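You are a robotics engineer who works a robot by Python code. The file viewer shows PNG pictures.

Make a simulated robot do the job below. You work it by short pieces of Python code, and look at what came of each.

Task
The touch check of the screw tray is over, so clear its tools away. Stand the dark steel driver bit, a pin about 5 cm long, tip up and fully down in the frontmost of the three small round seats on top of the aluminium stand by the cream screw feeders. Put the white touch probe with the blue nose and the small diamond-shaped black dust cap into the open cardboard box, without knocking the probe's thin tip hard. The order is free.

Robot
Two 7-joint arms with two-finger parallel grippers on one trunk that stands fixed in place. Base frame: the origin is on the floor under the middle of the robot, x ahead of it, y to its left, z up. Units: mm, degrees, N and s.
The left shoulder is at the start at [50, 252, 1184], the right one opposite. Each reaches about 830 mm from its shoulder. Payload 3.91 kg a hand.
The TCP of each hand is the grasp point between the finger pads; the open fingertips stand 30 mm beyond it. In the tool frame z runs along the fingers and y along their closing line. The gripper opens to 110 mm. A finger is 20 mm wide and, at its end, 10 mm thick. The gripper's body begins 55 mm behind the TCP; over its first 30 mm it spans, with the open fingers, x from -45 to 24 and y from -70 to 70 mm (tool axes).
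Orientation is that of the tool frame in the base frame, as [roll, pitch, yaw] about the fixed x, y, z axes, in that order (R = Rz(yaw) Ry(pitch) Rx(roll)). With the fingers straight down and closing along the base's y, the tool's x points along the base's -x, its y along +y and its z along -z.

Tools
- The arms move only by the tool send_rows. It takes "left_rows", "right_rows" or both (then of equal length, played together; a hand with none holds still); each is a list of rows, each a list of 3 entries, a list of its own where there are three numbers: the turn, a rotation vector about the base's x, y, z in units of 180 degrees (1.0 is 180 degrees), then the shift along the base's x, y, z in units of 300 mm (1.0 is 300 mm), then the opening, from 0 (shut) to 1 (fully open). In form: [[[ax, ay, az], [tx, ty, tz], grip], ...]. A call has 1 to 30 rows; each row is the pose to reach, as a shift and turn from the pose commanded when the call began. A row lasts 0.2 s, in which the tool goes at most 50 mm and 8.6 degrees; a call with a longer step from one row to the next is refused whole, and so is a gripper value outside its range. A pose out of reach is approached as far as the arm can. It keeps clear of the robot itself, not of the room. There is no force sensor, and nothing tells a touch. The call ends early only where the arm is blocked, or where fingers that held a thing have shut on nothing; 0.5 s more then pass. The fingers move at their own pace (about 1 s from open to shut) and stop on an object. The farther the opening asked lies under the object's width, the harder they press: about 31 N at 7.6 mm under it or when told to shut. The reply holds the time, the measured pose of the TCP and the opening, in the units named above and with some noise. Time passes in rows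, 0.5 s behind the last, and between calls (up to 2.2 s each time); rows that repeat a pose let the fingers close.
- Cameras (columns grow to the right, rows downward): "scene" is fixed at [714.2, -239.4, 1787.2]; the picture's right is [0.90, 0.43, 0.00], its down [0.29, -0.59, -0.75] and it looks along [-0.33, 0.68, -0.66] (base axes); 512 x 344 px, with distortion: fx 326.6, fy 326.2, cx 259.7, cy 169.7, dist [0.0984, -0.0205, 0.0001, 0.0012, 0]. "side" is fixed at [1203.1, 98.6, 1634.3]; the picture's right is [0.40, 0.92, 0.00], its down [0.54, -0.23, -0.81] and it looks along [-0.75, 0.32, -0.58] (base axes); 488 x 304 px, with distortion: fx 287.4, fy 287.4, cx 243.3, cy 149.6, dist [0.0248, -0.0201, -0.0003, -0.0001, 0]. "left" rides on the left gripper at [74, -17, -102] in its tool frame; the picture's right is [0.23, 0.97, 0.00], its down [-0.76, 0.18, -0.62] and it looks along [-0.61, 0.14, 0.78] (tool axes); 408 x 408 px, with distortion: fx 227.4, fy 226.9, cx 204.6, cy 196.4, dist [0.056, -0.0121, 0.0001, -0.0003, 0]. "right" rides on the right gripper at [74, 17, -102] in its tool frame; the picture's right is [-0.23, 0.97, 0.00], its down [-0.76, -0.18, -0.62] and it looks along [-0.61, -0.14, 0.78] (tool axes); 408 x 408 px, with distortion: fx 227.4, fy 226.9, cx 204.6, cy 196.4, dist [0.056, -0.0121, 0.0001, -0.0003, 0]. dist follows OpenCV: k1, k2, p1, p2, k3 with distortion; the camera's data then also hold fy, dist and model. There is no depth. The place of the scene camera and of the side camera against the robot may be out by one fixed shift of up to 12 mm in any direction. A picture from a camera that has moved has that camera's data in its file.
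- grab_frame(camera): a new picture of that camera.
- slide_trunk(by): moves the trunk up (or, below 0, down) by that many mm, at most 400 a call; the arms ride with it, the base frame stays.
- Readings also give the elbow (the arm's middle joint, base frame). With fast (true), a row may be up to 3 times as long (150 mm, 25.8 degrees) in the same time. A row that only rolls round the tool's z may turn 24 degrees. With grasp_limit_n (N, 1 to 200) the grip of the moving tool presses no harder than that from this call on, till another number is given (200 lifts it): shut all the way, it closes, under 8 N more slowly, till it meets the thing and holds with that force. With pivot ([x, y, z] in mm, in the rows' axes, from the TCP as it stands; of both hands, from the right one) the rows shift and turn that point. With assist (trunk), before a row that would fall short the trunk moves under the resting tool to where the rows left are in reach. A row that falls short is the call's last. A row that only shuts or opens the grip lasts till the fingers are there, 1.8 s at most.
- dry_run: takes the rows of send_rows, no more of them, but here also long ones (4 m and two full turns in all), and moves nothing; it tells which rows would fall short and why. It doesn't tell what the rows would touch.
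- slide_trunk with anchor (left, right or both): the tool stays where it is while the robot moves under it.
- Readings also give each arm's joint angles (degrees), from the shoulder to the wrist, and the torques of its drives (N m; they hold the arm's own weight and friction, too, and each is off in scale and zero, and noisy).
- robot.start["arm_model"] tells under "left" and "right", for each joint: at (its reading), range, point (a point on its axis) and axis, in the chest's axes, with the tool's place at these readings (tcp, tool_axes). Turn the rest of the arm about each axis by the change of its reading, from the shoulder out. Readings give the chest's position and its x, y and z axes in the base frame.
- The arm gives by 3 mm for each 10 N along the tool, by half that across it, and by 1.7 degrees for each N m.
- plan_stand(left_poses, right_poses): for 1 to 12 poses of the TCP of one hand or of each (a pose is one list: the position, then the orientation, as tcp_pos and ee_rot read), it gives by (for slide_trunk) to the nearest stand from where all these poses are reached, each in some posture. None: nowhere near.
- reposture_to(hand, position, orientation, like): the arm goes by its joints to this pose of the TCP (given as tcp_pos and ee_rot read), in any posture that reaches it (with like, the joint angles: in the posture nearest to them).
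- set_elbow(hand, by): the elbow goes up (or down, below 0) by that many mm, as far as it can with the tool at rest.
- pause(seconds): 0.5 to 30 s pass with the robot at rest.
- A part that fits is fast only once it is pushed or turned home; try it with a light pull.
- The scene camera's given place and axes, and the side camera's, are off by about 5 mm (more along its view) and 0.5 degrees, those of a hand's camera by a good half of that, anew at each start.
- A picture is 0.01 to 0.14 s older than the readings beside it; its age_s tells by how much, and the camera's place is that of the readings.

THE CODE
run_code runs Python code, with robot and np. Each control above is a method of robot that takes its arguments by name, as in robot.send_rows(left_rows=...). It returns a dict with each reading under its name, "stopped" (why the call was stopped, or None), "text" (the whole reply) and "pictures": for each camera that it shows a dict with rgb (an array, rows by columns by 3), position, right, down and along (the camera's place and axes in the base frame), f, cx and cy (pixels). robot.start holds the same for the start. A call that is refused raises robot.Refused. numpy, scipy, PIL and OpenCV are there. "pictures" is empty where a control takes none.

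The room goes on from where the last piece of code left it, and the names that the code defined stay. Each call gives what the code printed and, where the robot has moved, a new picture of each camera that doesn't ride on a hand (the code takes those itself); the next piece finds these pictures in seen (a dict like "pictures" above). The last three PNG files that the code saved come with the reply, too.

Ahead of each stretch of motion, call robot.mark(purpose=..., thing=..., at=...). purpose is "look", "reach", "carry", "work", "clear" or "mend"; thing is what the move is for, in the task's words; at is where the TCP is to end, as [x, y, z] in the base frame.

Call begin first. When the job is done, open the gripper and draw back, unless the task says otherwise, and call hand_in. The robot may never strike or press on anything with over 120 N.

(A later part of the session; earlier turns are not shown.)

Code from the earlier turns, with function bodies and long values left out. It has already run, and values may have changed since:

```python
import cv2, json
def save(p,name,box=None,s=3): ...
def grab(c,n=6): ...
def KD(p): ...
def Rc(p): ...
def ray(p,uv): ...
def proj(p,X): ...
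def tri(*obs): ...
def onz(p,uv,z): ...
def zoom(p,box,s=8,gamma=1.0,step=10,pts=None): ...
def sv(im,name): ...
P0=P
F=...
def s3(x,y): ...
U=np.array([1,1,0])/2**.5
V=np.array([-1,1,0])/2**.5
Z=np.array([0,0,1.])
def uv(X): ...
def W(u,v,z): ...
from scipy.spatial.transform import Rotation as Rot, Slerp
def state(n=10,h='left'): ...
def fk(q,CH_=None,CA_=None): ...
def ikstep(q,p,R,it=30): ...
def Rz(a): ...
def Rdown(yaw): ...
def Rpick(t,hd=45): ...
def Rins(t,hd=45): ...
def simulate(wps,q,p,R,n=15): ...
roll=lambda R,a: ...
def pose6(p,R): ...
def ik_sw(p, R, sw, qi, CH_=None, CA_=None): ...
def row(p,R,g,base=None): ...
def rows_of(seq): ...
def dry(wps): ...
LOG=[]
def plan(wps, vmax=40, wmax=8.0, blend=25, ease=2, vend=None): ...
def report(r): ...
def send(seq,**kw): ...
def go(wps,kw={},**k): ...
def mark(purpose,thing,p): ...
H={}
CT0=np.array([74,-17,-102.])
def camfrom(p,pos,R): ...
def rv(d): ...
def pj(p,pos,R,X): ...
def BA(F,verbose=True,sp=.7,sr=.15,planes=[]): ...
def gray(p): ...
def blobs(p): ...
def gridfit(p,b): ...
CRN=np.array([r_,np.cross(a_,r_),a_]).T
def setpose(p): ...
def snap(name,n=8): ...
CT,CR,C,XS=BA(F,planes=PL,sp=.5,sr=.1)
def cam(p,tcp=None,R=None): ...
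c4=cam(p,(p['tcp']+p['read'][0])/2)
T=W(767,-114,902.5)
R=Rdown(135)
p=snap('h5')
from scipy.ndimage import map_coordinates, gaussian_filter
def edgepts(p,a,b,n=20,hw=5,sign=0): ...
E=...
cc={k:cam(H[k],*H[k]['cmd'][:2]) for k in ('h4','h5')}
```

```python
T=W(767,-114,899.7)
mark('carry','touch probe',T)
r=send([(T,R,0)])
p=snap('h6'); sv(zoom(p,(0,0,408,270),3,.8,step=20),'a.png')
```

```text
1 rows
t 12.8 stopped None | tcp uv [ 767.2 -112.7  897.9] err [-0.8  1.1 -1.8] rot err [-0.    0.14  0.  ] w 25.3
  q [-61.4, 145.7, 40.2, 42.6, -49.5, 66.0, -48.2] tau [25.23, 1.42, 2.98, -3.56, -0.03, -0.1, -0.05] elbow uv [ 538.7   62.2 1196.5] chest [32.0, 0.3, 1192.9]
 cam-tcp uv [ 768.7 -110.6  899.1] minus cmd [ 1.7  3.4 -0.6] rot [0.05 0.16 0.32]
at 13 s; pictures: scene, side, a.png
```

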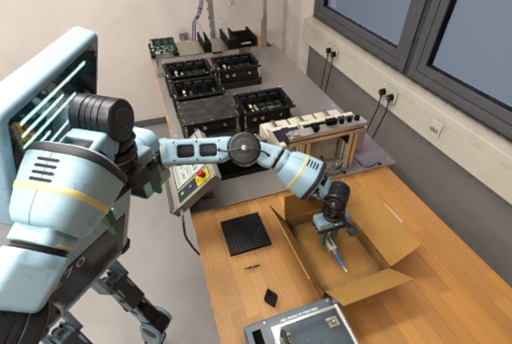

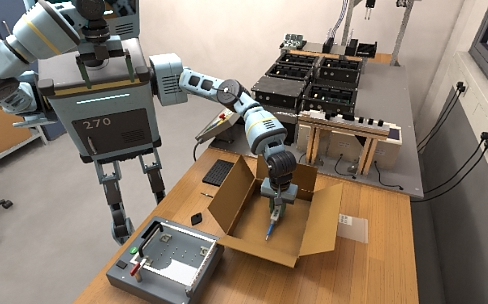

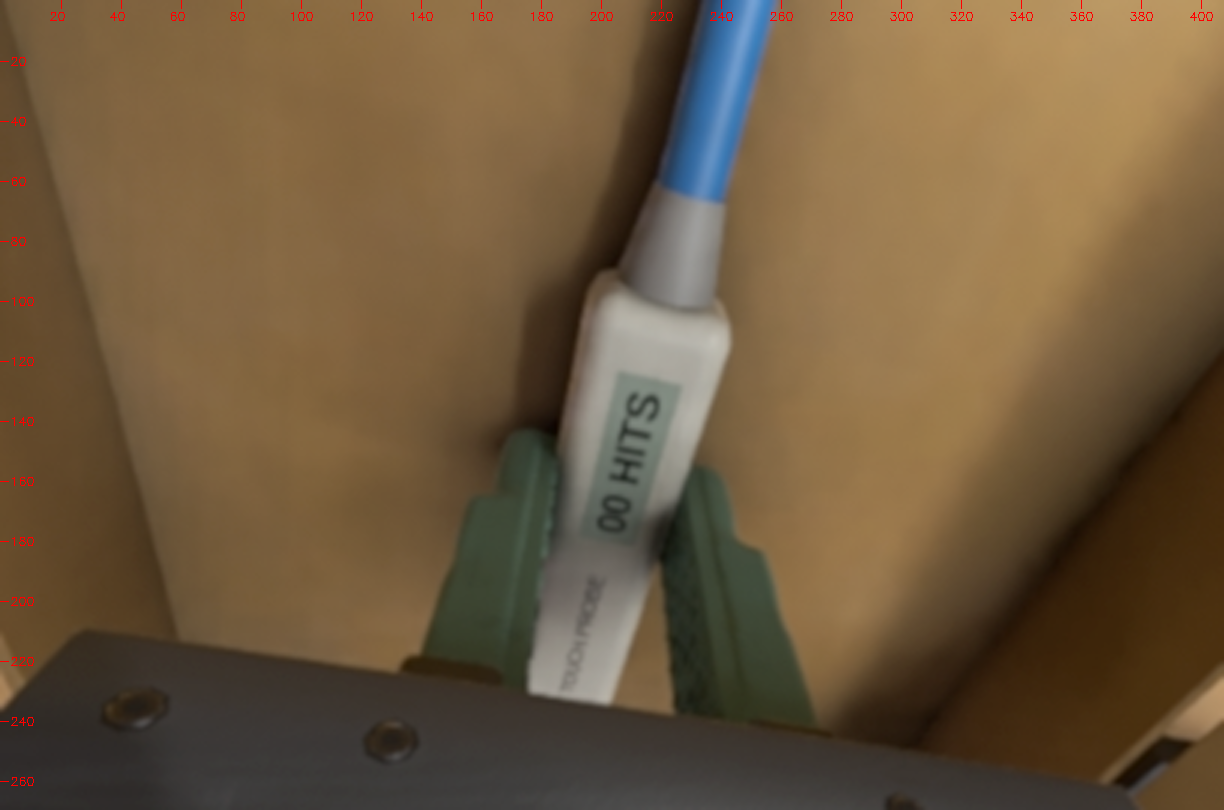

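```python
def ortho(c,ur,vr,z,res=.5,col=False):
    uu,vv=np.meshgrid(np.arange(*ur,res),np.arange(*vr,res));X=uu.reshape(-1,1)*U+vv.reshape(-1,1)*V+z*Z
    q=pj(c,c['position'],Rc(c),X)
    if col: return np.dstack([map_coordinates(c['rgb'][...,k].astype(float),[q[:,1],q[:,0]],order=3).reshape(uu.shape) for k in range(3)])
    return map_coordinates(gray(c),[q[:,1],q[:,0]],order=3).reshape(uu.shape)
def hp(a): a=gaussian_filter(a,1.5)-gaussian_filter(a,8);return (a-a.mean())/a.std()
for ur,vr in [((595,630),(0,100)),((395,435),(-30,60)),((445,490),(-40,30)),((545,580),(-15,50))]:
    zs=np.arange(850,876,.5);sc=[(hp(ortho(C['h1'],ur,vr,z))*hp(ortho(C['h2'],ur,vr,z))).mean() for z in zs];print(ur,zs[np.argmax(sc)],round(max(sc),2))
for k in ('h4','h5','h6'):
    c=cam(H[k],*H[k]['cmd'][:2]);u0,v0,z0=uv(H[k]['cmd'][0])
    o=ortho(c,(u0+10,u0+80),(v0-12,v0-4),859,1).mean(0);print(k,z0,o.round().astype(int).tolist())
c=cam(H['h2'],*H['h2']['cmd'][:2]);print(ortho(c,(524,560),(-5,25),870.5,1).mean(0).round())
```

```text
(595, 630) 858.5 0.94
(395, 435) 852.0 0.16
(445, 490) 871.0 0.99
(545, 580) 871.0 0.94
h4 945.0 [87, 88, 80, 75, 74, 74, 73, 71, 66, 59, 54, 53, 52, 53, 53, 53, 53, 53, 54, 54, 55, 55, 56, 56, 56, 56, 56, 56, 56, 56, 56, 56, 56, 56, 55, 55, 55, 55, 55, 55, 56, 57, 57, 58, 60, 63, 66, 70, 74, 76, 78, 79, 80, 81, 81, 81, 81, 81, 82, 82, 82, 82, 82, 83, 83, 82, 82, 81, 80, 80]
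h5 902.5 [95, 78, 66, 33, 12, 13, 15, 17, 20, 22, 23, 24, 25, 27, 30, 34, 43, 50, 53, 55, 56, 57, 58, 59, 59, 61, 62, 63, 64, 65, 66, 67, 68, 70, 71, 73, 74, 74, 74, 75, 75, 76, 76, 76, 76, 77, 77, 78, 78, 79, 79, 80, 80, 80, 80, 81, 81, 81, 81, 82, 82, 82, 80, 80, 81, 81, 82, 82, 82, 82]
h6 899.7 [91, 74, 63, 32, 8, 9, 11, 14, 17, 19, 20, 22, 25, 29, 37, 43, 47, 51, 52, 54, 55, 57, 58, 58, 59, 60, 61, 62, 64, 65, 67, 67, 68, 69, 69, 70, 71, 71, 72, 72, 72, 73, 73, 73, 74, 74, 75, 75, 76, 77, 78, 78, 77, 77, 77, 78, 77, 78, 79, 78, 78, 78, 79, 80, 80, 79, 79, 79, 79, 79]
[69. 60. 51. 23.  4.  4.  4.  4.  6.  9. 13. 16. 19. 22. 23. 23. 22. 17.
 12. 11. 15. 20. 22. 22. 23. 23. 22. 21. 19. 13. 11. 12. 16. 22. 23. 24.]
at 13 s; pictures: none, as the robot has not moved
```

```python
def t2(a,b): X,e=tri((C['scene'],a),(C['side'],b));return uv(X),e
print('flap near',t2((309.5,278.5),(207.3,207.5)),'far',t2((269.8,205.3),(240.3,154)))
print('cap w',[uv(onz(C['scene'],x,864)) for x in [(263.6,299),(277.2,296.5),(267.4,287.8),(274.2,306.5)]])
print([uv(onz(C['left'],x,864)) for x in [(129,144),(139,156.3)]])
def s2(x,y): return ((x-816+.5)/2-.5,(y+.5)/2-.5)
for nm,a,b in [('fixture corner',s3(466,646),s2(1281,305)),('handle',s3(478,674),s2(1308,397)),('corner2',s3(668,716),s2(1428,400))]:
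    X,e=tri((C['side'],a),(C['right'],b));print(nm,uv(X),e)
for yaw in (101,):
    print(dry([(W(767,-114,1075),Rdown(135)),(W(500,-235,1075),Rdown(yaw)),(W(505,-235,950),Rdown(yaw)),(W(517,-235,890),Rdown(yaw))]))
```

```text
flap near (array([ 601.2, -290.8, 1008.5]), [0.3, 0.3]) far (array([ 593.1,  -18.2, 1011. ]), [0.1, 0.1])
cap w [array([ 495.8, -232.9,  864. ]), array([ 536.2, -238.8,  864. ]), array([ 518.3, -203.9,  864. ]), array([ 517.1, -263.5,  864. ])]
[array([ 495.5, -233.9,  864. ]), array([ 539. , -236.7,  864. ])]
fixture corner [ 404.7 -303.1  906.4] [1.6, 1.6]
handle [ 483.  -368.3  969.6] [1.7, 1.7]
corner2 [ 657.1 -312.2  921.9] [2.2, 2.2]
every row is in reach
at 13 s; pictures: scene, side
```

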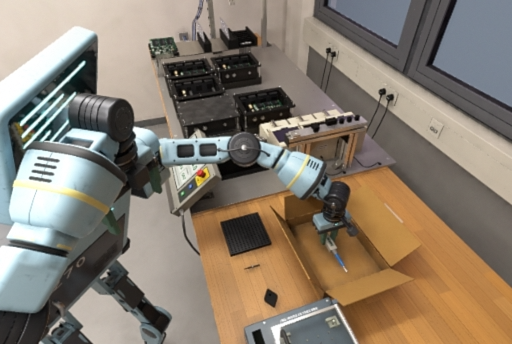

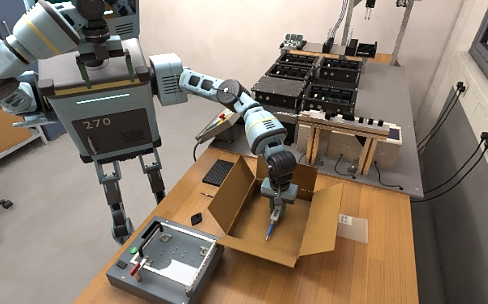

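```python
T=W(767,-114,898)
mark('clear','touch probe',T)
r=send([(T,R,0),(T,R,0.45)])
p=snap('h7'); sv(zoom(p,(0,0,408,270),3,.8,step=20),'a.png')
T=W(507,-235,960)
mark('reach','dust cap',T)
r=go([(W(767,-114,1082),Rdown(135),.47),(W(500,-235,1082),Rdown(104),.5),(T,Rdown(100),.5)],vmax=45,blend=28)
p=snap('h8'); sv(zoom(p,(0,0,408,270),3,.8,step=20),'b.png')
```

```text
2 rows
t 13.5 stopped None | tcp uv [ 767.6 -113.1  897.2] err [-0.3  1.1 -0.8] rot err [-0.    0.14  0.  ] w 49.3
  q [-61.8, 145.9, 40.3, 42.3, -49.4, 65.9, -48.3] tau [24.51, 0.86, 2.8, -3.13, -0.09, -0.09, -0.04] elbow uv [ 536.4   59.4 1195.4] chest [32.1, 0.2, 1192.9]
 cam-tcp uv [ 768.3 -112.2  897. ] minus cmd [ 1.3  1.8 -1. ] rot [0.09 0.25 0.21]
15 rows
t 16.9 stopped None | tcp uv [ 508.4 -235.2  961.1] err [1.1 0.9 1.1] rot err [ 0.41 -0.03  0.2 ] w 55.4
  q [-51.7, 146.8, 60.3, 94.1, -77.0, 69.4, -24.8] tau [21.25, 0.74, 5.59, -1.4, -0.05, -0.15, -0.06] elbow uv [ 527.4   54.7 1253.4] chest [31.6, 0.2, 1192.2]
 cam-tcp uv [ 510.  -235.8  959.3] minus cmd [ 3.  -0.8 -0.7] rot [0.41 0.03 0.29]
at 17 s; pictures: scene, side, a.png, b.png
```

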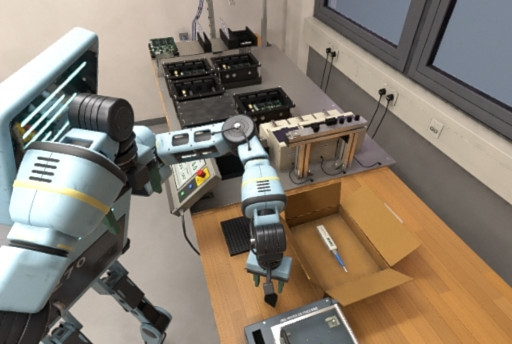

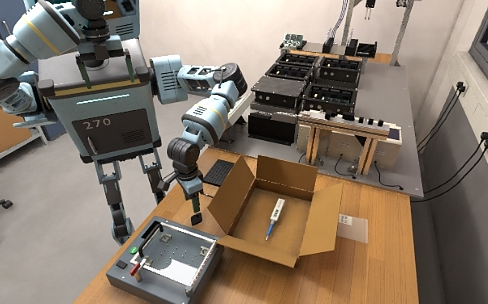

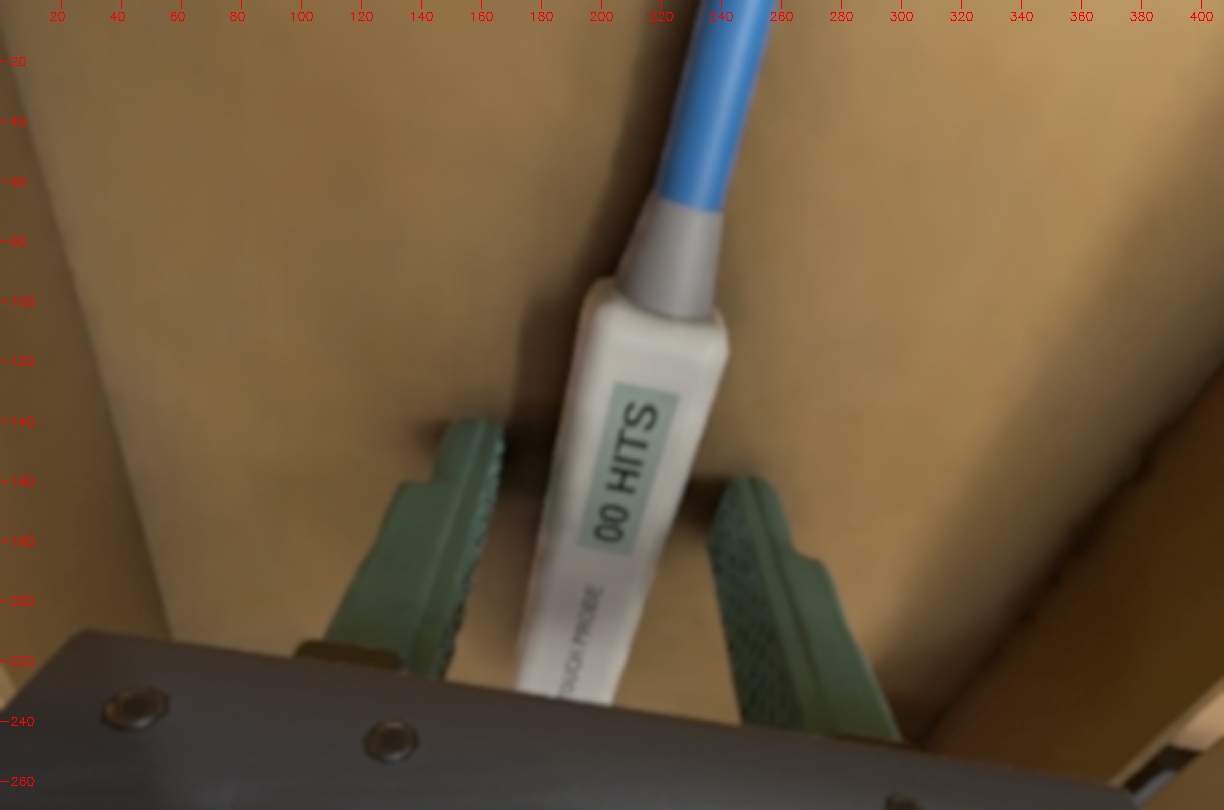

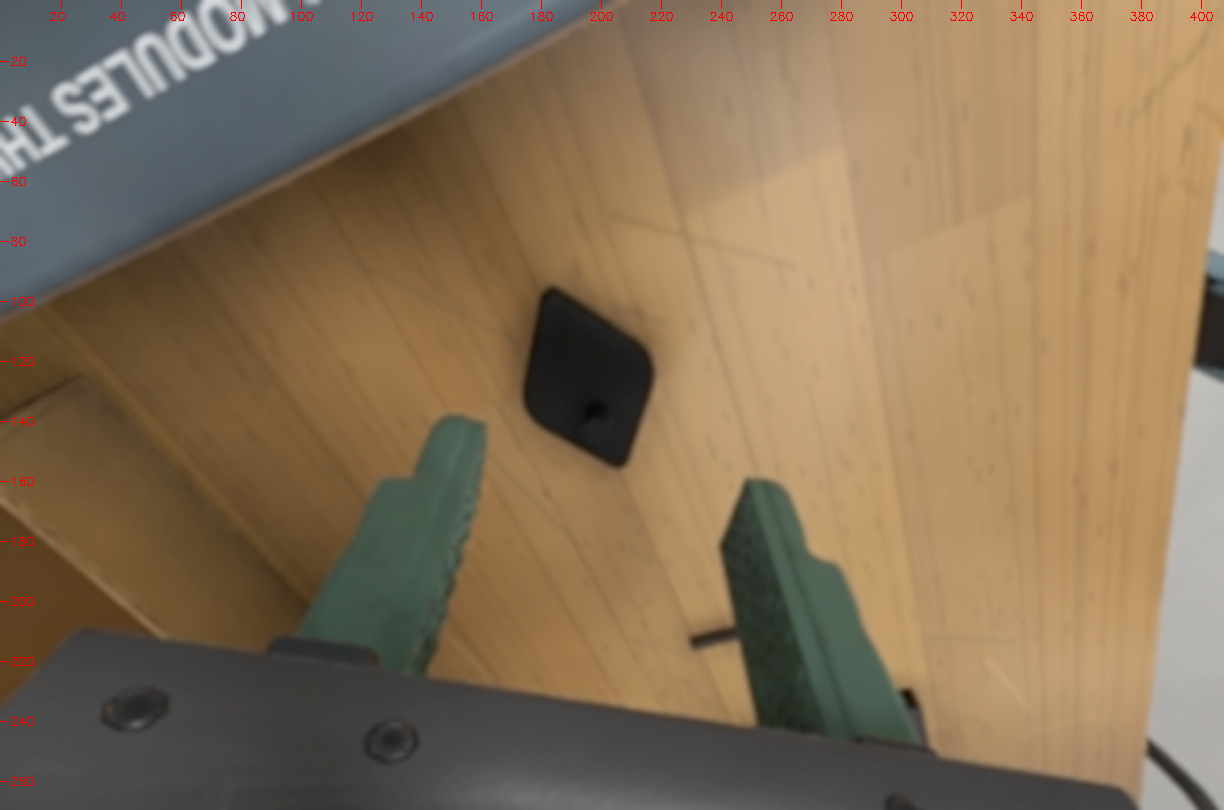

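```python
p=H['h8']
sv(zoom(p,(160,80,260,225),8,.55),'a.png')
for k in H:
    if 'cmd' in H[k]:
        h=H[k];print(k,'cam',uv(h['tcp']-h['cmd'][0]),'read',uv(h['read'][0]-h['cmd'][0]))
for L in LOG:
    r=L['r'];t,R_,_,_=fk(r['left_joint angles'],np.array(r['chest position']),np.array(r['chest axes']).T);print('fk',uv(t-L['cmd'][0]),np.degrees(Rot.from_matrix(R_@L['cmd'][1].T).as_rotvec()).round(2))
c8=cam(p,(p['tcp']+p['read'][0])/2)
ims=[ortho(c,(470,565),(-285,-185),862,.25,True) for c in (c8,C['scene'],C['side'],C['left'])]
sv((255*(np.clip(np.hstack(ims),0,255)/255)**.6).astype(np.uint8),'b.png')
```

```text
h1 cam [ 0.5  1.5 -1.3] read [ 1.1  1.5 -2. ]
h2 cam [ 0.2  0.1 -1.3] read [-1.  -1.1 -3.4]
h3 cam [ 0.1  1.9 -0.1] read [-0.2 -0.5 -1.2]
h4 cam [ 0.7  3.2 -1.3] read [ 0.2  1.4 -2.2]
h5 cam [ 2.   2.6 -0.4] read [ 1.6  1.1 -0.9]
h6 cam [ 1.7  3.4 -0.6] read [ 0.2  1.3 -1.8]
h7 cam [ 1.3  1.8 -1. ] read [ 0.6  0.9 -0.8]
h8 cam [ 3.  -0.8 -0.7] read [ 1.4 -0.2  1.1]
fk [ 1.3  0.1 -0.9] [0.25 0.11 0.07]
fk [ 0.3 -1.1 -1.5] [0.07 0.14 0.12]
fk [ 0.3  0.7 -1. ] [-0.02  0.19  0.14]
fk [ 0.2  1.  -1.2] [-0.03  0.02  0.09]
fk [ 1.7  1.6 -0.3] [0.06 0.16 0.08]
fk [1.7 1.4 0.2] [0.06 0.13 0.16]
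fk [ 1.1  0.3 -0.7] [0.03 0.18 0.1 ]
fk [1.9 0.1 1.4] [ 0.3  -0.06  0.29]
at 17 s; pictures: a.png, b.png
```

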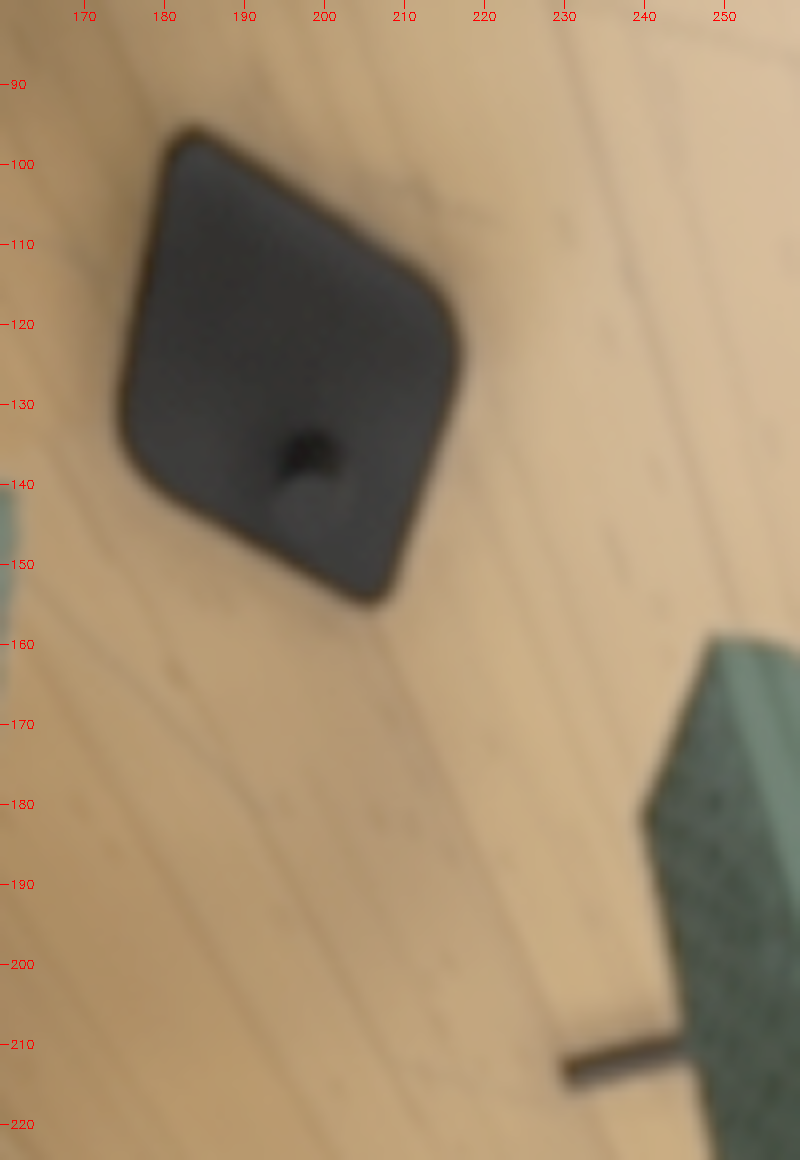

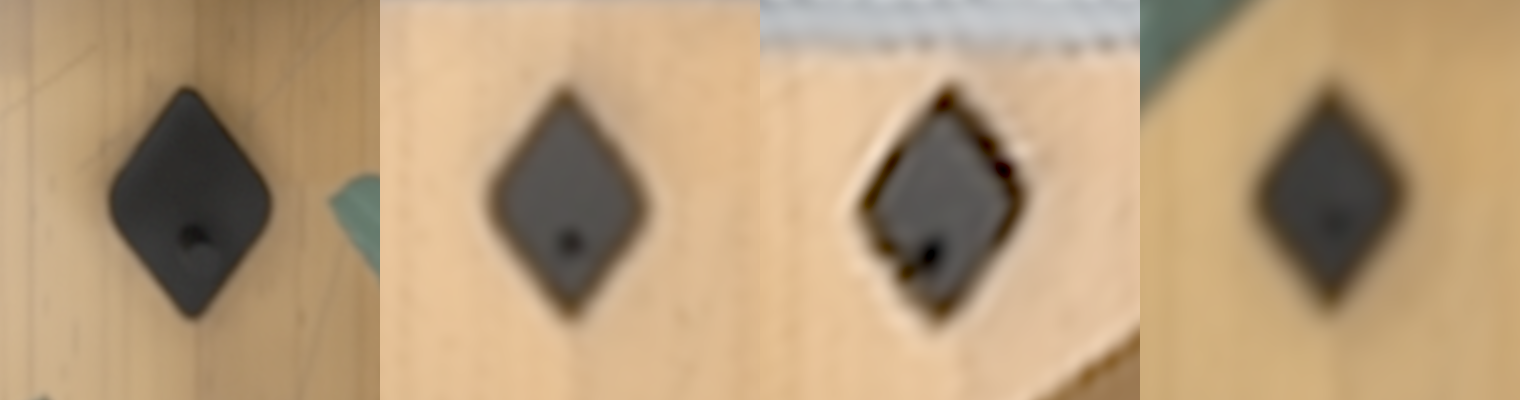

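```python
def best(p):
    r=[L for L in LOG if L['cmd'] is p['cmd']][0]['r']
    t,R_,_,_=fk(r['left_joint angles'],np.array(r['chest position']),np.array(r['chest axes']).T)
    Rcam=Rc(p)@CRN.T;tc=p['position']-Rcam@CT0
    p['tcp']=(tc+p['read'][0]+t)/3;p['R']=Rot.from_matrix([Rcam,p['read'][1],R_]).mean().as_matrix()
for a,b in [((179.3,103),(174.7,127)),((216.2,129),(209,150))]:
    e=edgepts(p,a,b,10,3);w=np.array([onz(c8,x,862) for x in e]);d=np.linalg.svd(w-w.mean(0))[2][0]
    print(np.degrees(np.arctan2(d[1],d[0]))%180,(w.mean(0)-W(517.5,-234.2,0))@Rdown(99)[:,1])
T=W(515.5,-234,897)
mark('reach','dust cap',T)
r=go([(T,Rdown(98.5),.47)],vmax=30)
p=snap('h9'); sv(zoom(p,(0,0,408,270),3,.7,step=20),'b.png')
```

```text
97.6293513168006 -18.552811770880812
96.88234056620648 18.765341126401204
5 rows
t 18.3 stopped None | tcp uv [ 516.5 -234.5  894.9] err [ 1.1  0.3 -2.1] rot err [ 0.28  0.14 -0.1 ] w 52.5
  q [-61.0, 146.9, 62.0, 90.4, -83.5, 66.3, -27.1] tau [21.68, 0.44, 5.74, -0.68, -0.05, -0.1, -0.06] elbow uv [ 534.4   50.9 1207.3] chest [31.7, 0.1, 1192.0]
 cam-tcp uv [ 517.8 -232.2  896. ] minus cmd [ 2.3  1.8 -1. ] rot [0.25 0.16 0.09]
at 18 s; pictures: scene, side, b.png
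```

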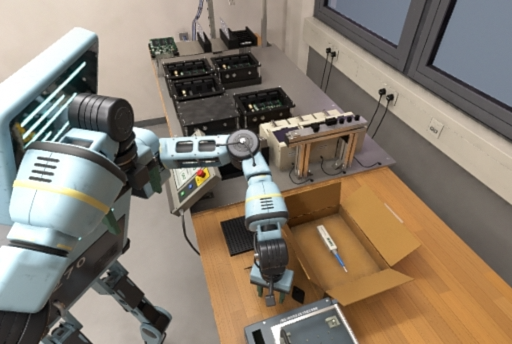

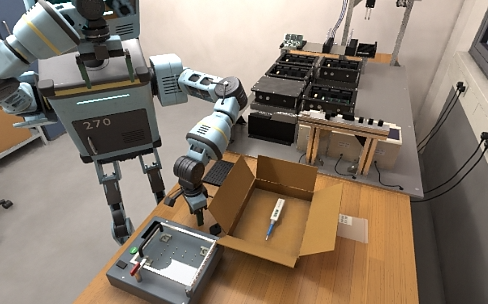

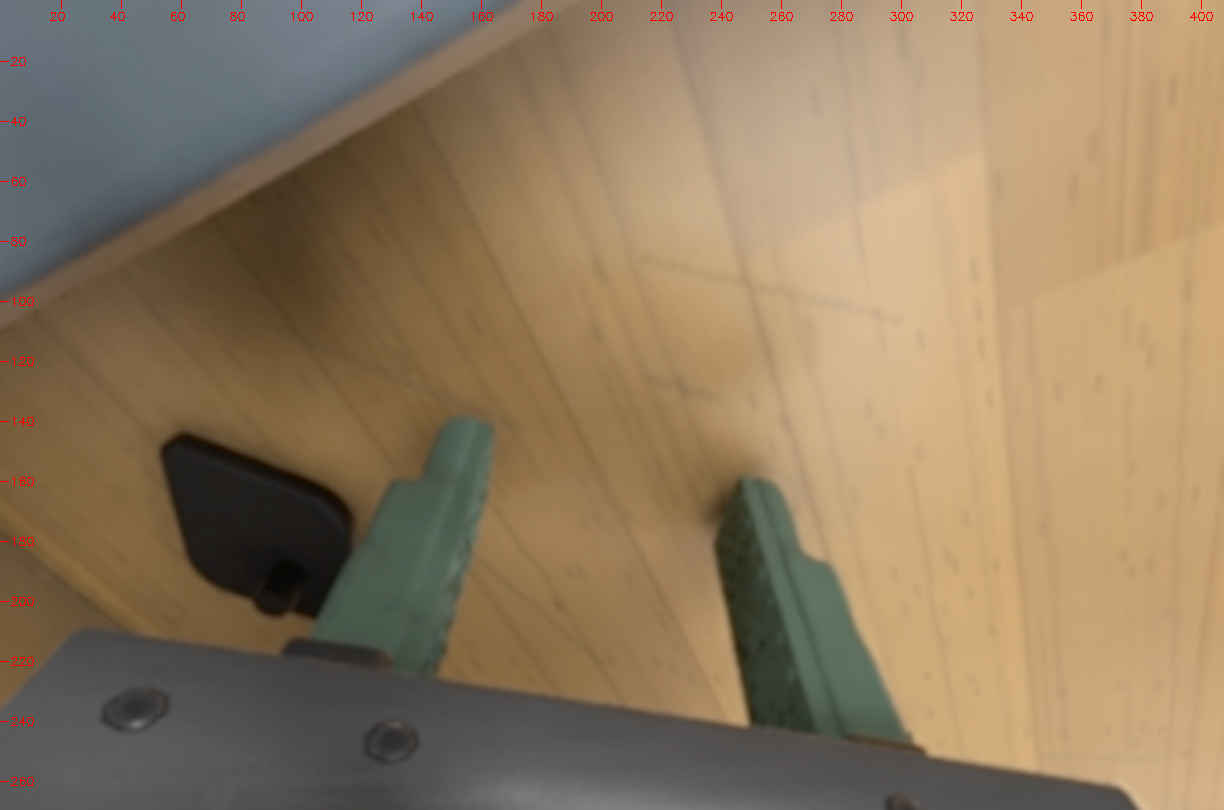

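```python
for k in H:
    if 'cmd' in H[k]: best(H[k])
c8=cam(H['h8']);c9=cam(H['h9']);print(uv(H['h8']['tcp']),uv(H['h9']['tcp']))
def match(ca,cb,ur,vr,z,res=.5):
    a=hp(ortho(ca,ur,vr,z,res));b=hp(ortho(cb,(ur[0]-5,ur[1]+5),(vr[0]-5,vr[1]+5),z,res))
    m=cv2.matchTemplate(b.astype(np.float32),a.astype(np.float32),cv2.TM_CCOEFF_NORMED);j,i=np.unravel_index(m.argmax(),m.shape)
    if not(0<i<m.shape[1]-1 and 0<j<m.shape[0]-1): return None
    di=(m[j,i-1]-m[j,i+1])/(2*(m[j,i-1]-2*m[j,i]+m[j,i+1]));cj=(m[j-1,i]-2*m[j,i]+m[j+1,i]);dj=(m[j-1,i]-m[j+1,i])/(2*cj)
    X=W(np.mean(ur),np.mean(vr),z);d=W((i+di)*res-5,(j+dj)*res-5,0)
    return tuple(proj(ca,X)[0]),tuple(proj(cb,X+d)[0]),m.max(),-cj
MM=[]
for u in range(410,560,22):
    for v in range(-320,-225,22):
        q=proj(c9,[W(u,v,858),W(u+22,v,858),W(u,v+22,858),W(u+22,v+22,858)])
        if q.min()<5 or q[:,0].max()>400: continue
        m=match(c8,c9,(u,u+22),(v,v+22),858)
        if m and m[2]>.7 and m[3]>.008: MM.append(m);X,e=tri((c8,m[0]),(c9,m[1]));print(uv(X),e,round(m[2],2),round(m[3],3))
F1={c:grab(c,10) for c in ['scene','side','right']}
def cur(c,F_): q=dict(C[c]);q['rgb']=F_[c]['rgb'];return q
ims=[ortho(c,(490,670),(-310,-170),861,.33,True) for c in (c9,cur('scene',F1),cur('right',F1))]
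sv((255*(np.clip(np.hstack(ims),0,255)/255)**.7).astype(np.uint8),'b.png')
sv(np.hstack([zoom(F1['scene'],(215,195,365,335),5),zoom(F1['side'],(160,135,310,275),5)]),'a.png')
sv(zoom(H['h9'],(0,125,180,225),8,.55),'c.png')
```

```text
[ 509.1 -235.3  960.6] [ 517.1 -233.6  895.7]
[ 422.5 -244.3  862.8] [0.2, 0.2] 0.94 0.046
[ 422.4 -222.7  862.4] [0.2, 0.2] 0.78 0.027
[ 444.2 -266.   864.1] [0.2, 0.2] 0.94 0.015
[ 443.9 -244.4  862.7] [0.1, 0.1] 0.94 0.011
[ 443.7 -222.7  862.1] [0.0, 0.0] 0.89 0.008
[ 465.7 -266.6  866.3] [0.1, 0.1] 0.72 0.036
[ 465.4 -244.7  863.4] [0.0, 0.0] 0.8 0.047
[ 486.3 -267.7  871.3] [0.2, 0.2] 0.79 0.031
[ 558.9 -214.8  842.5] [0.4, 0.4] 0.79 0.019
at 18 s; pictures: b.png, a.png, c.png
```

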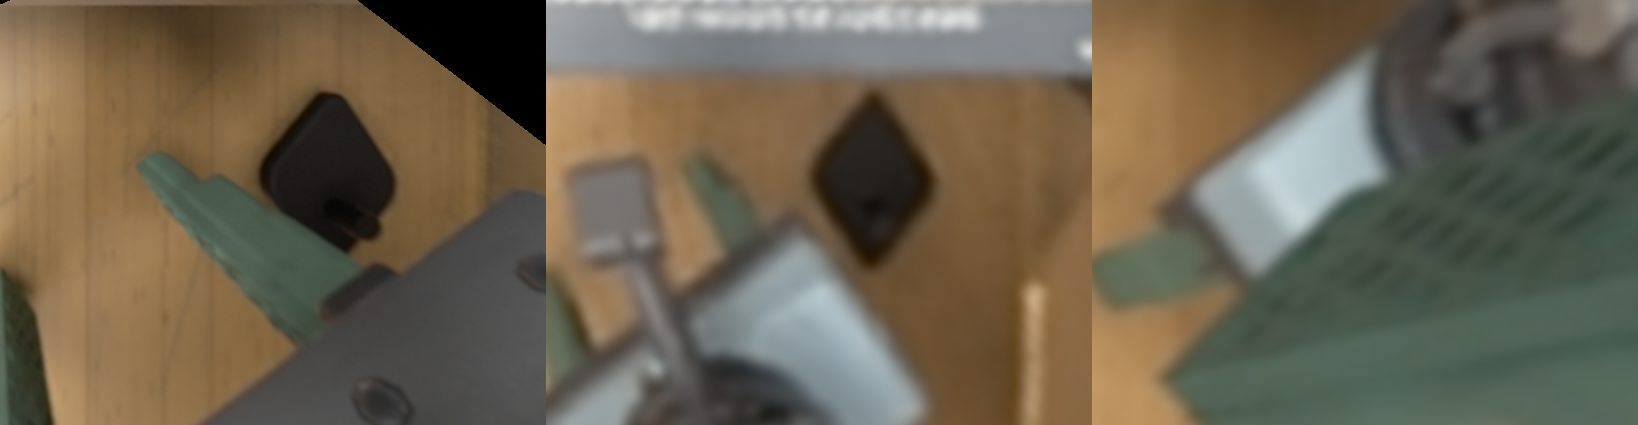

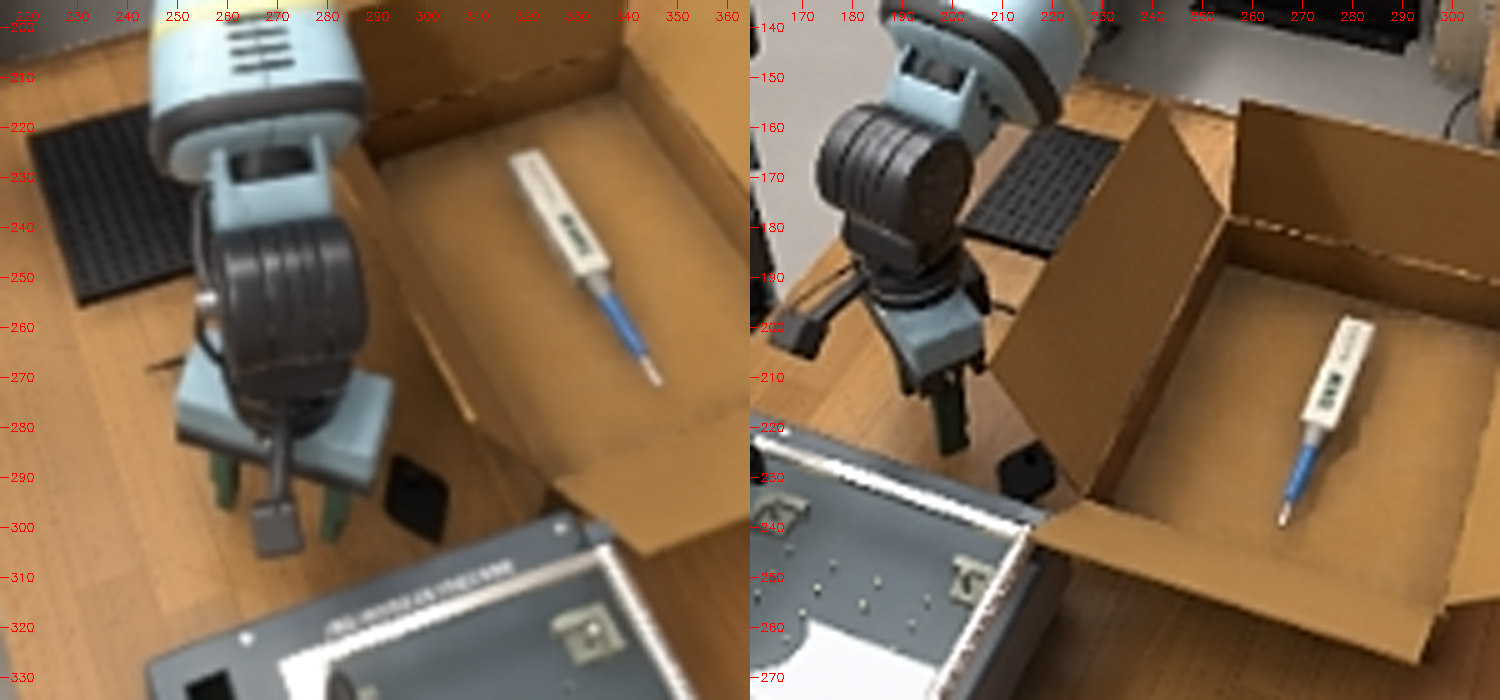

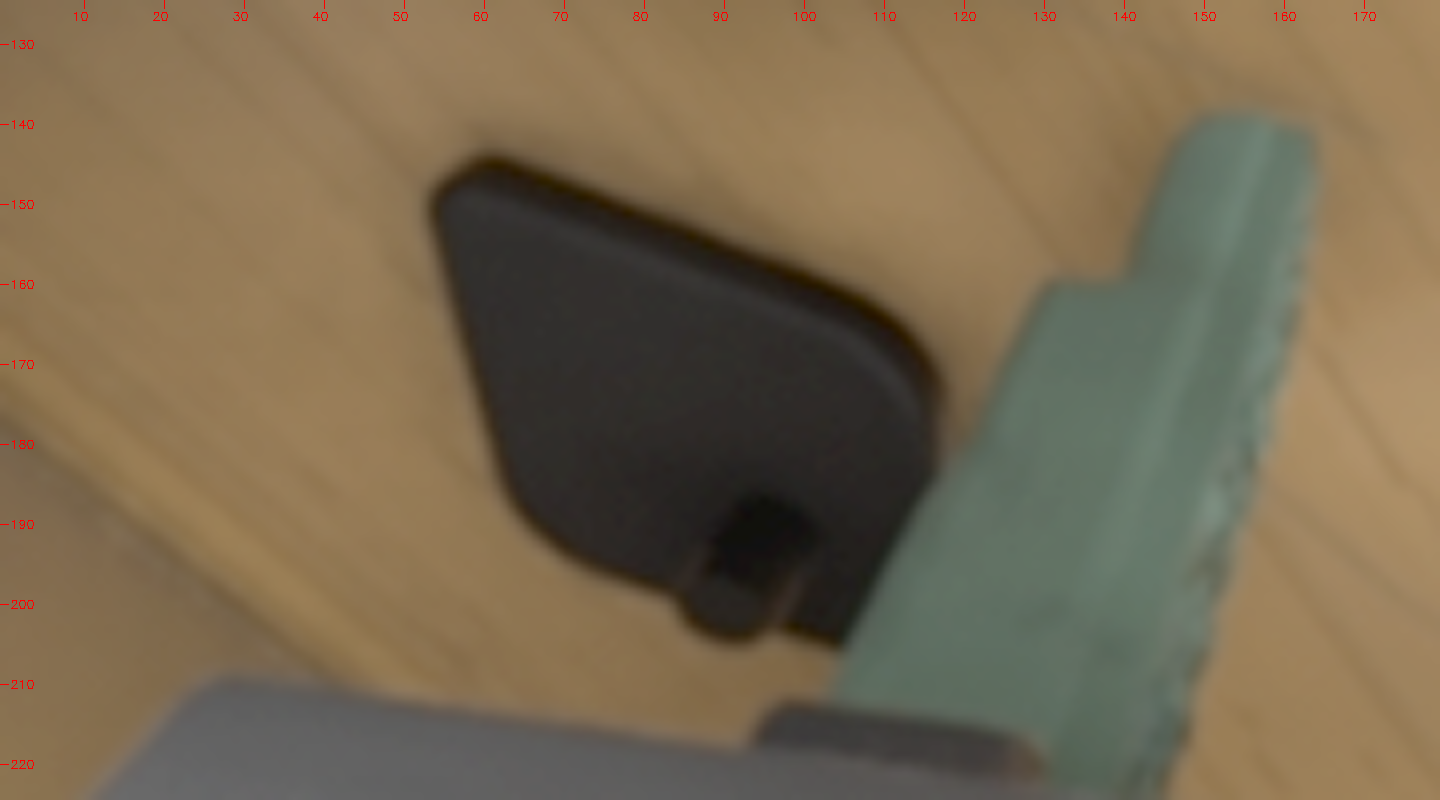

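```python
for i,m in enumerate(MM[:8]): F['_w%d'%i]=dict(h8=m[0],h9=m[1])
F['cap1']['h8']=(206,154.6);F['cap2']['h8']=(183,95.8);F['bit_end']['h8']=(230,213.4)
ws=[]
for v in range(0,100,25):
    m=match(C['h1'],C['h2'],(598,630),(v,v+25),858.5)
    if m and m[2]>.7: F['_x%d'%v]=dict(h1=m[0],h2=m[1]);print(m)
for ur,vr in [((540,575),(-290,-255)),((400,430),(-290,-260)),((470,500),(-290,-255)),((430,460),(-225,-195))]:
    m=match(c8,c9,ur,vr,860);print(m)
    if m and m[2]>.7: F['_w%d_%d'%(ur[0],vr[0])]=dict(h8=m[0],h9=m[1])
PL=[['tr1','tr2','tr3','tr4']+[k for k in F if k.startswith('_t')],['cap1','cap2'],['scr1','scr2']+[k for k in F if k[:2] in('_w','_x')]]
CT,CR,C,XS=BA(F,planes=PL,sp=.6,sr=.08)
c9=C['h9'];c8=C['h8']
for z in (863,865): print('base',z,uv(onz(c9,(95.5,191),z)),uv(onz(c8,(198,136.5),z)))
for z in (872,875,878,881): print('top',z,uv(onz(c9,(90,200.6),z)),uv(onz(c8,(198,143),z)))
print('edge',uv(onz(c9,(61,143.8),859.5)),[uv(onz(c9,(54.5,148.5),z)) for z in (862,864,866)])
sv(np.hstack([zoom(P0['scene'],(235,280,365,344),6),]),'a.png');sv(zoom(P0['side'],(100,205,235,304),8),'b.png');sv(zoom(P0['right'],(185,140,320,245),8),'c.png')
```

```text
((np.float64(106.31456943780806), np.float64(72.84268899444774)), (np.float64(50.37590644900166), np.float64(112.17597991287882)), np.float32(0.902321), np.float32(0.009431243))
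((np.float64(107.4558704387801), np.float64(97.58293733733129)), (np.float64(57.02880410394451), np.float64(145.83043687190388)), np.float32(0.76991045), np.float32(0.003977239))
((np.float64(108.39886312830546), np.float64(119.34756943125025)), (np.float64(63.17880313100315), np.float64(176.6495217923411)), np.float32(0.84741896), np.float32(0.0018612742))
None
None
((np.float64(214.15902584086072), np.float64(66.6187344629733)), (np.float64(229.18573387872922), np.float64(78.49177199007384)), np.float32(0.77807385), np.float32(0.020751476))
((np.float64(280.51849632278004), np.float64(121.70482572441843)), (np.float64(319.02780961841796), np.float64(147.9458534407765)), np.float32(0.9278892), np.float32(0.0059756637))
handeye [ 0.    0.7  -0.11 -0.16  0.32  0.31] shift [  1.2 -10.3  -0.6] cost 64.8
fing [[-0.0, -0.2], [0.1, 0.4], [0.6, -0.8], [-0.6, 0.7], [1.2, -0.2], [-0.4, -0.5], [-0.9, 0.9]]
  scene [ 0.44 -2.22  1.06 -0.08  0.08  0.04]
  side [-0.06 -0.58 -1.28 -0.17 -0.12  0.12]
  right [ 3.77  1.38 -7.91 -0.04 -0.14 -0.11]
  h1 [-0.22  0.01 -0.18 -0.   -0.01  0.  ]
  left [-0.3   0.03  0.11  0.    0.04 -0.02]
  h2 [-0.02  0.01  0.11 -0.    0.    0.01]
  h8 [-0.22 -0.01  0.29  0.01  0.02 -0.04]
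  h9 [ 0.54 -0.1   0.    0.   -0.01  0.03]
bit_tip [ 468.6 -120.6  864.5] [0.8 0.8 1.6] {'scene': 0.3, 'side': 0.1, 'left': 0.0, 'right': 0.2}
bit_mid [ 496.6 -120.3  865.3] [0.8 0.8 1.6] {'scene': 0.4, 'side': 0.4, 'left': 0.2, 'right': 0.4}
bit_end [ 521.3 -120.3  861.1] [0.6 0.8 1.2] {'scene': 0.1, 'left': 0.2, 'right': 0.3, 'h8': 0.3}
ptip [512.8 -85.6 884.7] [0.8 0.8 1.7] {'scene': 0.6, 'side': 0.3, 'left': 0.3, 'right': 0.3}
pblue [512.9 -65.  885.3] [0.8 0.8 1.6] {'scene': 0.3, 'side': 0.2, 'left': 0.4, 'right': 0.4}
pgrey [513.4 -20.6 885.8] [0.5 0.5 1.5] {'scene': 0.8, 'side': 0.5, 'left': 0.2, 'right': 0.9, 'h1': 0.5}
tr1 [441.4 -57.4 869.3] [0.5 0.5 0.9] {'scene': 0.5, 'side': 0.8, 'left': 0.2, 'right': 0.3, 'h1': 0.5, 'h2': 0.1}
tr2 [586.  -58.  869.3] [0.9 0.8 0.9] {'scene': 0.5, 'left': 0.2, 'right': 0.2}
tr3 [585.6  88.3 869.3] [0.6 0.7 0.9] {'scene': 0.3, 'left': 0.5, 'h1': 0.5, 'h2': 0.1}
tr4 [441.1  88.2 869.3] [0.7 0.6 0.9] {'scene': 0.4, 'side': 0.2, 'left': 0.5, 'h1': 0.2}
cap1 [ 517.5 -205.9  863.8] [0.6 0.7 1.3] {'scene': 0.4, 'side': 0.7, 'left': 0.6, 'right': 0.6, 'h8': 0.6}
cap2 [ 515.7 -263.4  863.8] [0.6 0.6 1.3] {'scene': 0.3, 'side': 0.6, 'left': 0.6, 'right': 0.8, 'h8': 0.5}
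caph [ 516.1 -227.   867.2] [0.9 0.9 1.7] {'scene': 0.1, 'side': 0.3, 'left': 0.5, 'right': 0.3}
disp [513.4  24.7 893.6] [0.6 0.6 1.2] {'h1': 1.2, 'left': 0.1, 'right': 0.5, 'scene': 0.1, 'h2': 0.6}
scr1 [623.2  13.5 857.9] [0.5 0.9 1.3] {'h1': 0.4, 'h2': 0.2}
scr2 [616.4  47.4 857.9] [0.5 1.  1.3] {'h1': 0.6, 'h2': 0.4}
base 863 [ 599.6 -242.3  863. ] [ 518. -226.  863.]
base 865 [ 597.9 -243.2  865. ] [ 517.7 -226.8  865. ]
top 872 [ 601.3 -241.2  872. ] [ 518.7 -223.9  872. ]
top 875 [ 598.5 -242.7  875. ] [ 518.1 -225.2  875. ]
top 878 [ 595.7 -244.2  878. ] [ 517.5 -226.5  878. ]
top 881 [ 593.  -245.6  881. ] [ 516.8 -227.8  881. ]
edge [ 596.7 -279.6  859.5] [array([ 600.8, -279.2,  862. ]), array([ 599.1, -279.5,  864. ]), array([ 597.4, -279.9,  866. ])]
at 18 s; pictures: a.png, b.png, c.png
```

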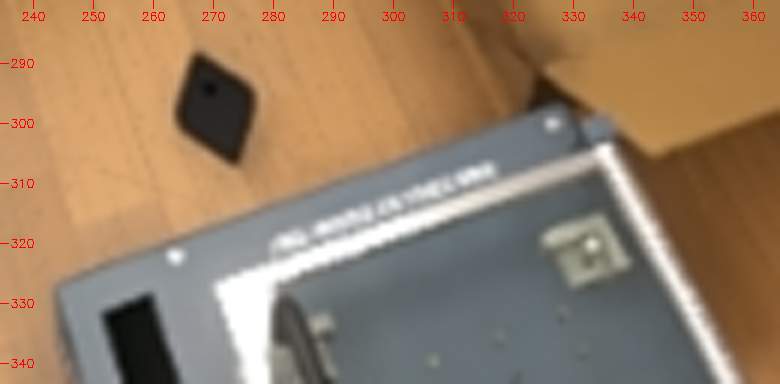

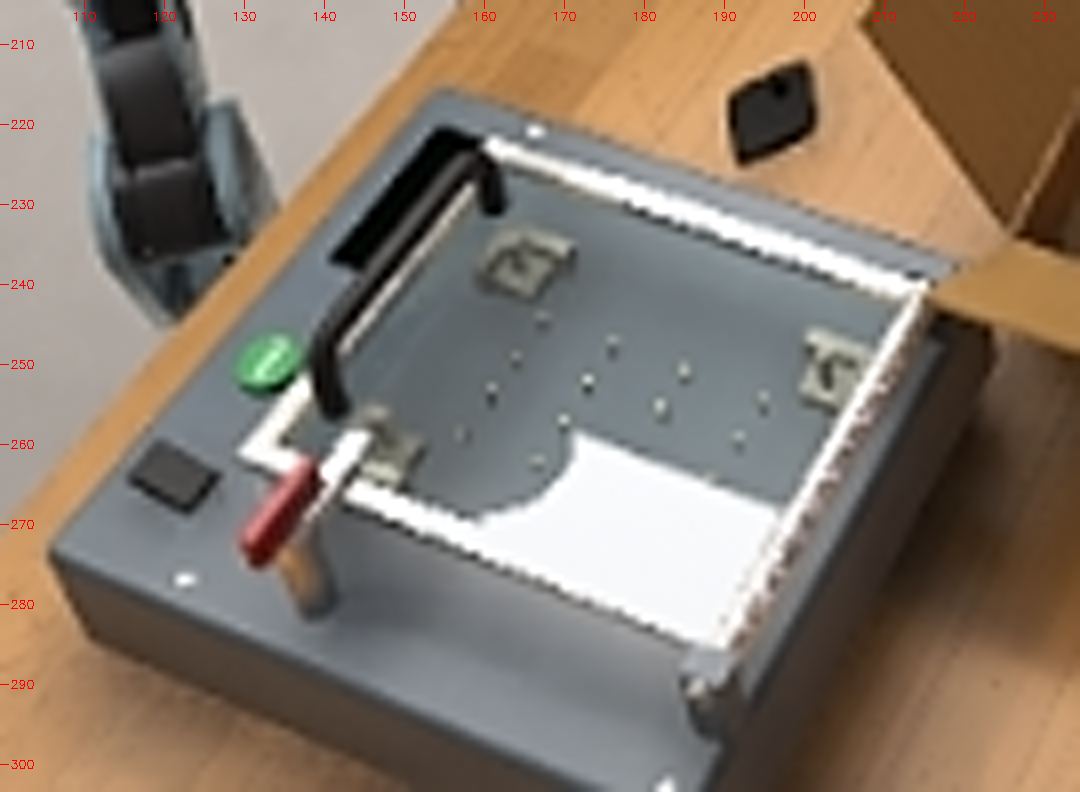

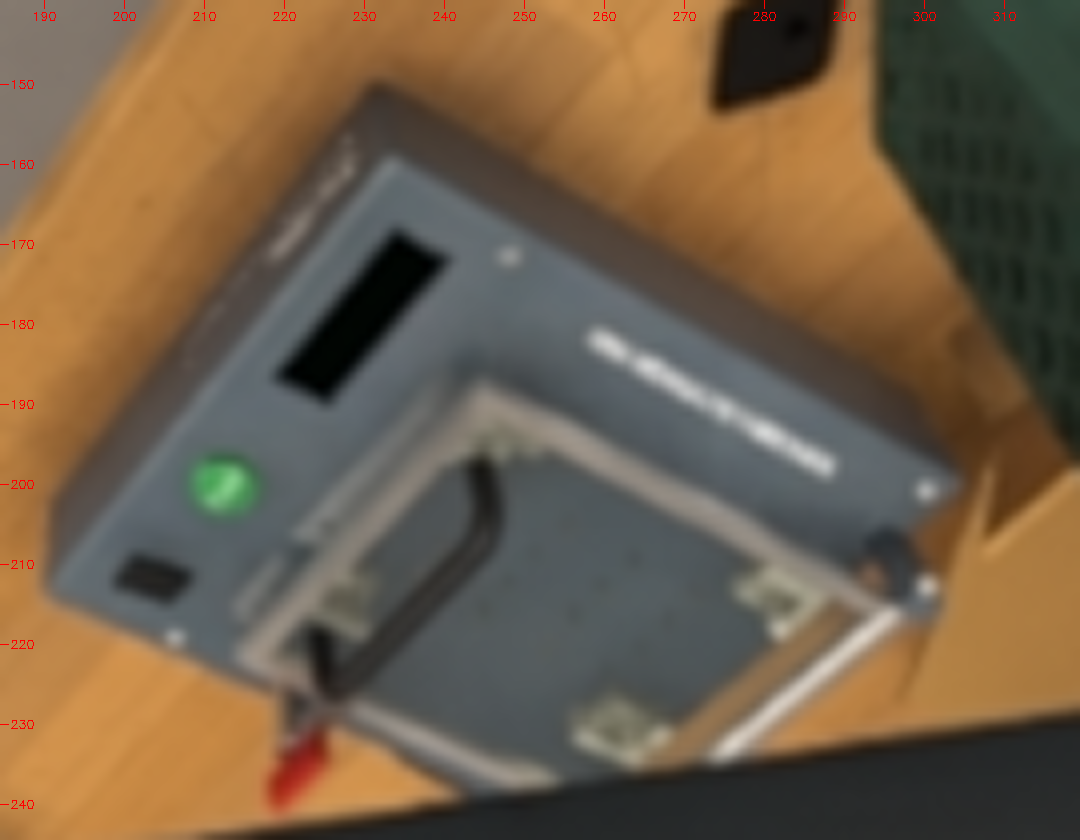

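```python
for nm,o in dict(screw=dict(scene=(263.8,322.3),side=(166.4,220.8),right=(248.2,171.4)),screw2=dict(scene=(326.5,300),right=(300.3,200.7)),corner=dict(scene=(244,327),side=(154.3,215.7),right=(233.4,159)),
  lid=dict(scene=(270,326.8),side=(159.5,221.5),right=(244.6,187.3)),lid2=dict(scene=(336,303.5),side=(215.7,240),right=(296.5,215.7)),handle=dict(scene=(281.5,329.5),side=(158.8,224.5),right=(245,205.5))).items():
    X,e=tri(*[(C[k],v) for k,v in o.items()]);print(nm,uv(X),e)
def boxpts(lo,hi,s=6):
    g=np.stack(np.meshgrid(*[np.linspace(a,b,max(2,int((b-a)/s)+1)) for a,b in zip(lo,hi)]),-1).reshape(-1,3)
    return g[(np.isclose(g,lo)|np.isclose(g,hi)).any(1)]
def handpts(w):
    th=np.linspace(0,2*np.pi,30)
    return dict(f=np.r_[boxpts([-10,w/2,-55],[10,w/2+10,30],4),boxpts([-10,-w/2-10,-55],[10,-w/2,30],4)],
      body=boxpts([-26,-70,-103],[26,70,-55]),blk=boxpts([-45,-18,-100],[-24,18,-55]),
      wrist=np.array([[45*np.cos(t),45*np.sin(t),z] for t in th for z in range(-235,-100,8)]),
      cam=CT0+boxpts([-15,-15,-28],[15,15,2])@CRN.T)
UVM=np.array([U,V,Z])
def dbox(X,lo,hi):
    d=np.maximum(np.array(lo)-X,X-np.array(hi));return np.linalg.norm(np.maximum(d,0),axis=1)+np.minimum(d.max(1),0)
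def dquad(X,o,a,b):
    o,a,b=[np.array(k,float) for k in (o,a,b)];e1=a-o;e2=b-o;l1=np.linalg.norm(e1);e1/=l1;e2-=e1*(e2@e1);l2=np.linalg.norm(e2);e2/=l2
    return dbox((X-o)@np.array([e1,e2,np.cross(e1,e2)]).T,[0,0,-2],[l1,l2,2])
OB=dict(flap=lambda X:dquad(X,(593,-18,1010),(601,-291,1008),(652,-16,910)),wall=lambda X:dbox(X,(652,-291,858),(660,-10,911)),
 flapR=lambda X:dquad(X,(659,-288,910),(877,-282,910),(662,-363,970)),flapL=lambda X:dquad(X,(654,-12,910),(870,-5,910),(652,7,1005)),
 fix=lambda X:dbox(X,(403,-570,858),(655,-303,917)),lid=lambda X:dbox(X,(462,-540,917),(665,-335,955)),handle=lambda X:dbox(X,(470,-500,950),(495,-362,990)))
def clear(p,R,w,skip=()):
    out=[]
    for k,pts in handpts(w).items():
        X=(pts@R.T+p)@UVM.T
        for o,f in OB.items():
            if (k,o) not in skip: out.append((round(float(f(X).min()),1),k,o))
    return sorted(out)[:3]
def corner_pose(cn,R):
    s=-np.sign(R[2,0]);return cn-R@np.array([10*s,0,30])
post=W(599.5,-242.3,865)
for nm,up in (('lower',0),('upper',1)):
  for t in (30,35,40,45,50):
    for hd in (45,30,15):
        R_=Rpick(t,hd) if up else roll(Rpick(t,hd),180);p_=corner_pose(post,R_);c=clear(p_,R_,30)
        if c[0][0]>10:
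            pre=p_-35*R_[:,2]
            print(nm,t,hd,c,dry([(W(505,-225,930),Rdown(150 if up else 70)),(pre,R_),(p_,R_)])[:150])
```

```text
screw [ 464.1 -320.   921.7] [0.3, 0.6, 0.9]
screw2 [ 645.8 -320.   923.4] [0.2, 0.2]
corner [ 412.7 -312.8  916.9] [0.8, 0.6, 0.9]
lid [ 468.6 -349.4  954.2] [1.6, 1.9, 0.8]
lid2 [ 652.1 -349.7  954.3] [0.9, 1.4, 2.3]
handle [ 488.8 -377.1  982.3] [2.6, 1.9, 1.6]
lower 30 45 [(13.6, 'body', 'fix'), (14.4, 'blk', 'flap'), (19.6, 'wrist', 'flap')] left hand would fall short: row 3 (row 3: joint 1, 2 at its end (1 is at the shoulder); short by 23.0 mm and 0.0 degrees; another posture of the arm r
lower 35 30 [(12.4, 'body', 'fix'), (18.2, 'blk', 'flap'), (23.9, 'body', 'flap')] every row is in reach
lower 40 30 [(10.8, 'body', 'fix'), (25.8, 'blk', 'flap'), (31.2, 'f', 'wall')] every row is in reach
lower 40 15 [(14.5, 'body', 'flap'), (21.0, 'blk', 'flap'), (26.7, 'f', 'wall')] every row is in reach
lower 45 30 [(10.5, 'body', 'fix'), (32.4, 'f', 'wall'), (32.9, 'f', 'fix')] every row is in reach
lower 45 15 [(21.5, 'body', 'flap'), (27.8, 'f', 'wall'), (28.1, 'blk', 'flap')] every row is in reach
lower 50 30 [(10.4, 'body', 'fix'), (33.2, 'f', 'fix'), (33.6, 'f', 'wall')] left hand would fall short: row 3 (row 3: joint 1, 2 at its end (1 is at the shoulder); short by 6.0 mm and 0.0 degrees; another posture of the arm re
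lower 50 15 [(28.6, 'body', 'flap'), (28.9, 'f', 'wall'), (31.2, 'body', 'fix')] every row is in reach
upper 45 30 [(10.5, 'body', 'fix'), (11.6, 'cam', 'flap'), (32.4, 'f', 'wall')] every row is in reach
upper 50 30 [(10.4, 'body', 'fix'), (22.0, 'cam', 'flap'), (33.2, 'f', 'fix')] left hand would fall short: row 3 (row 3: joint 1, 2 at its end (1 is at the shoulder); short by 11.0 mm and 0.0 degrees; another posture of the arm r
upper 50 15 [(10.9, 'cam', 'flap'), (28.6, 'body', 'flap'), (28.9, 'f', 'wall')] every row is in reach
at 18 s; pictures: scene, side
```

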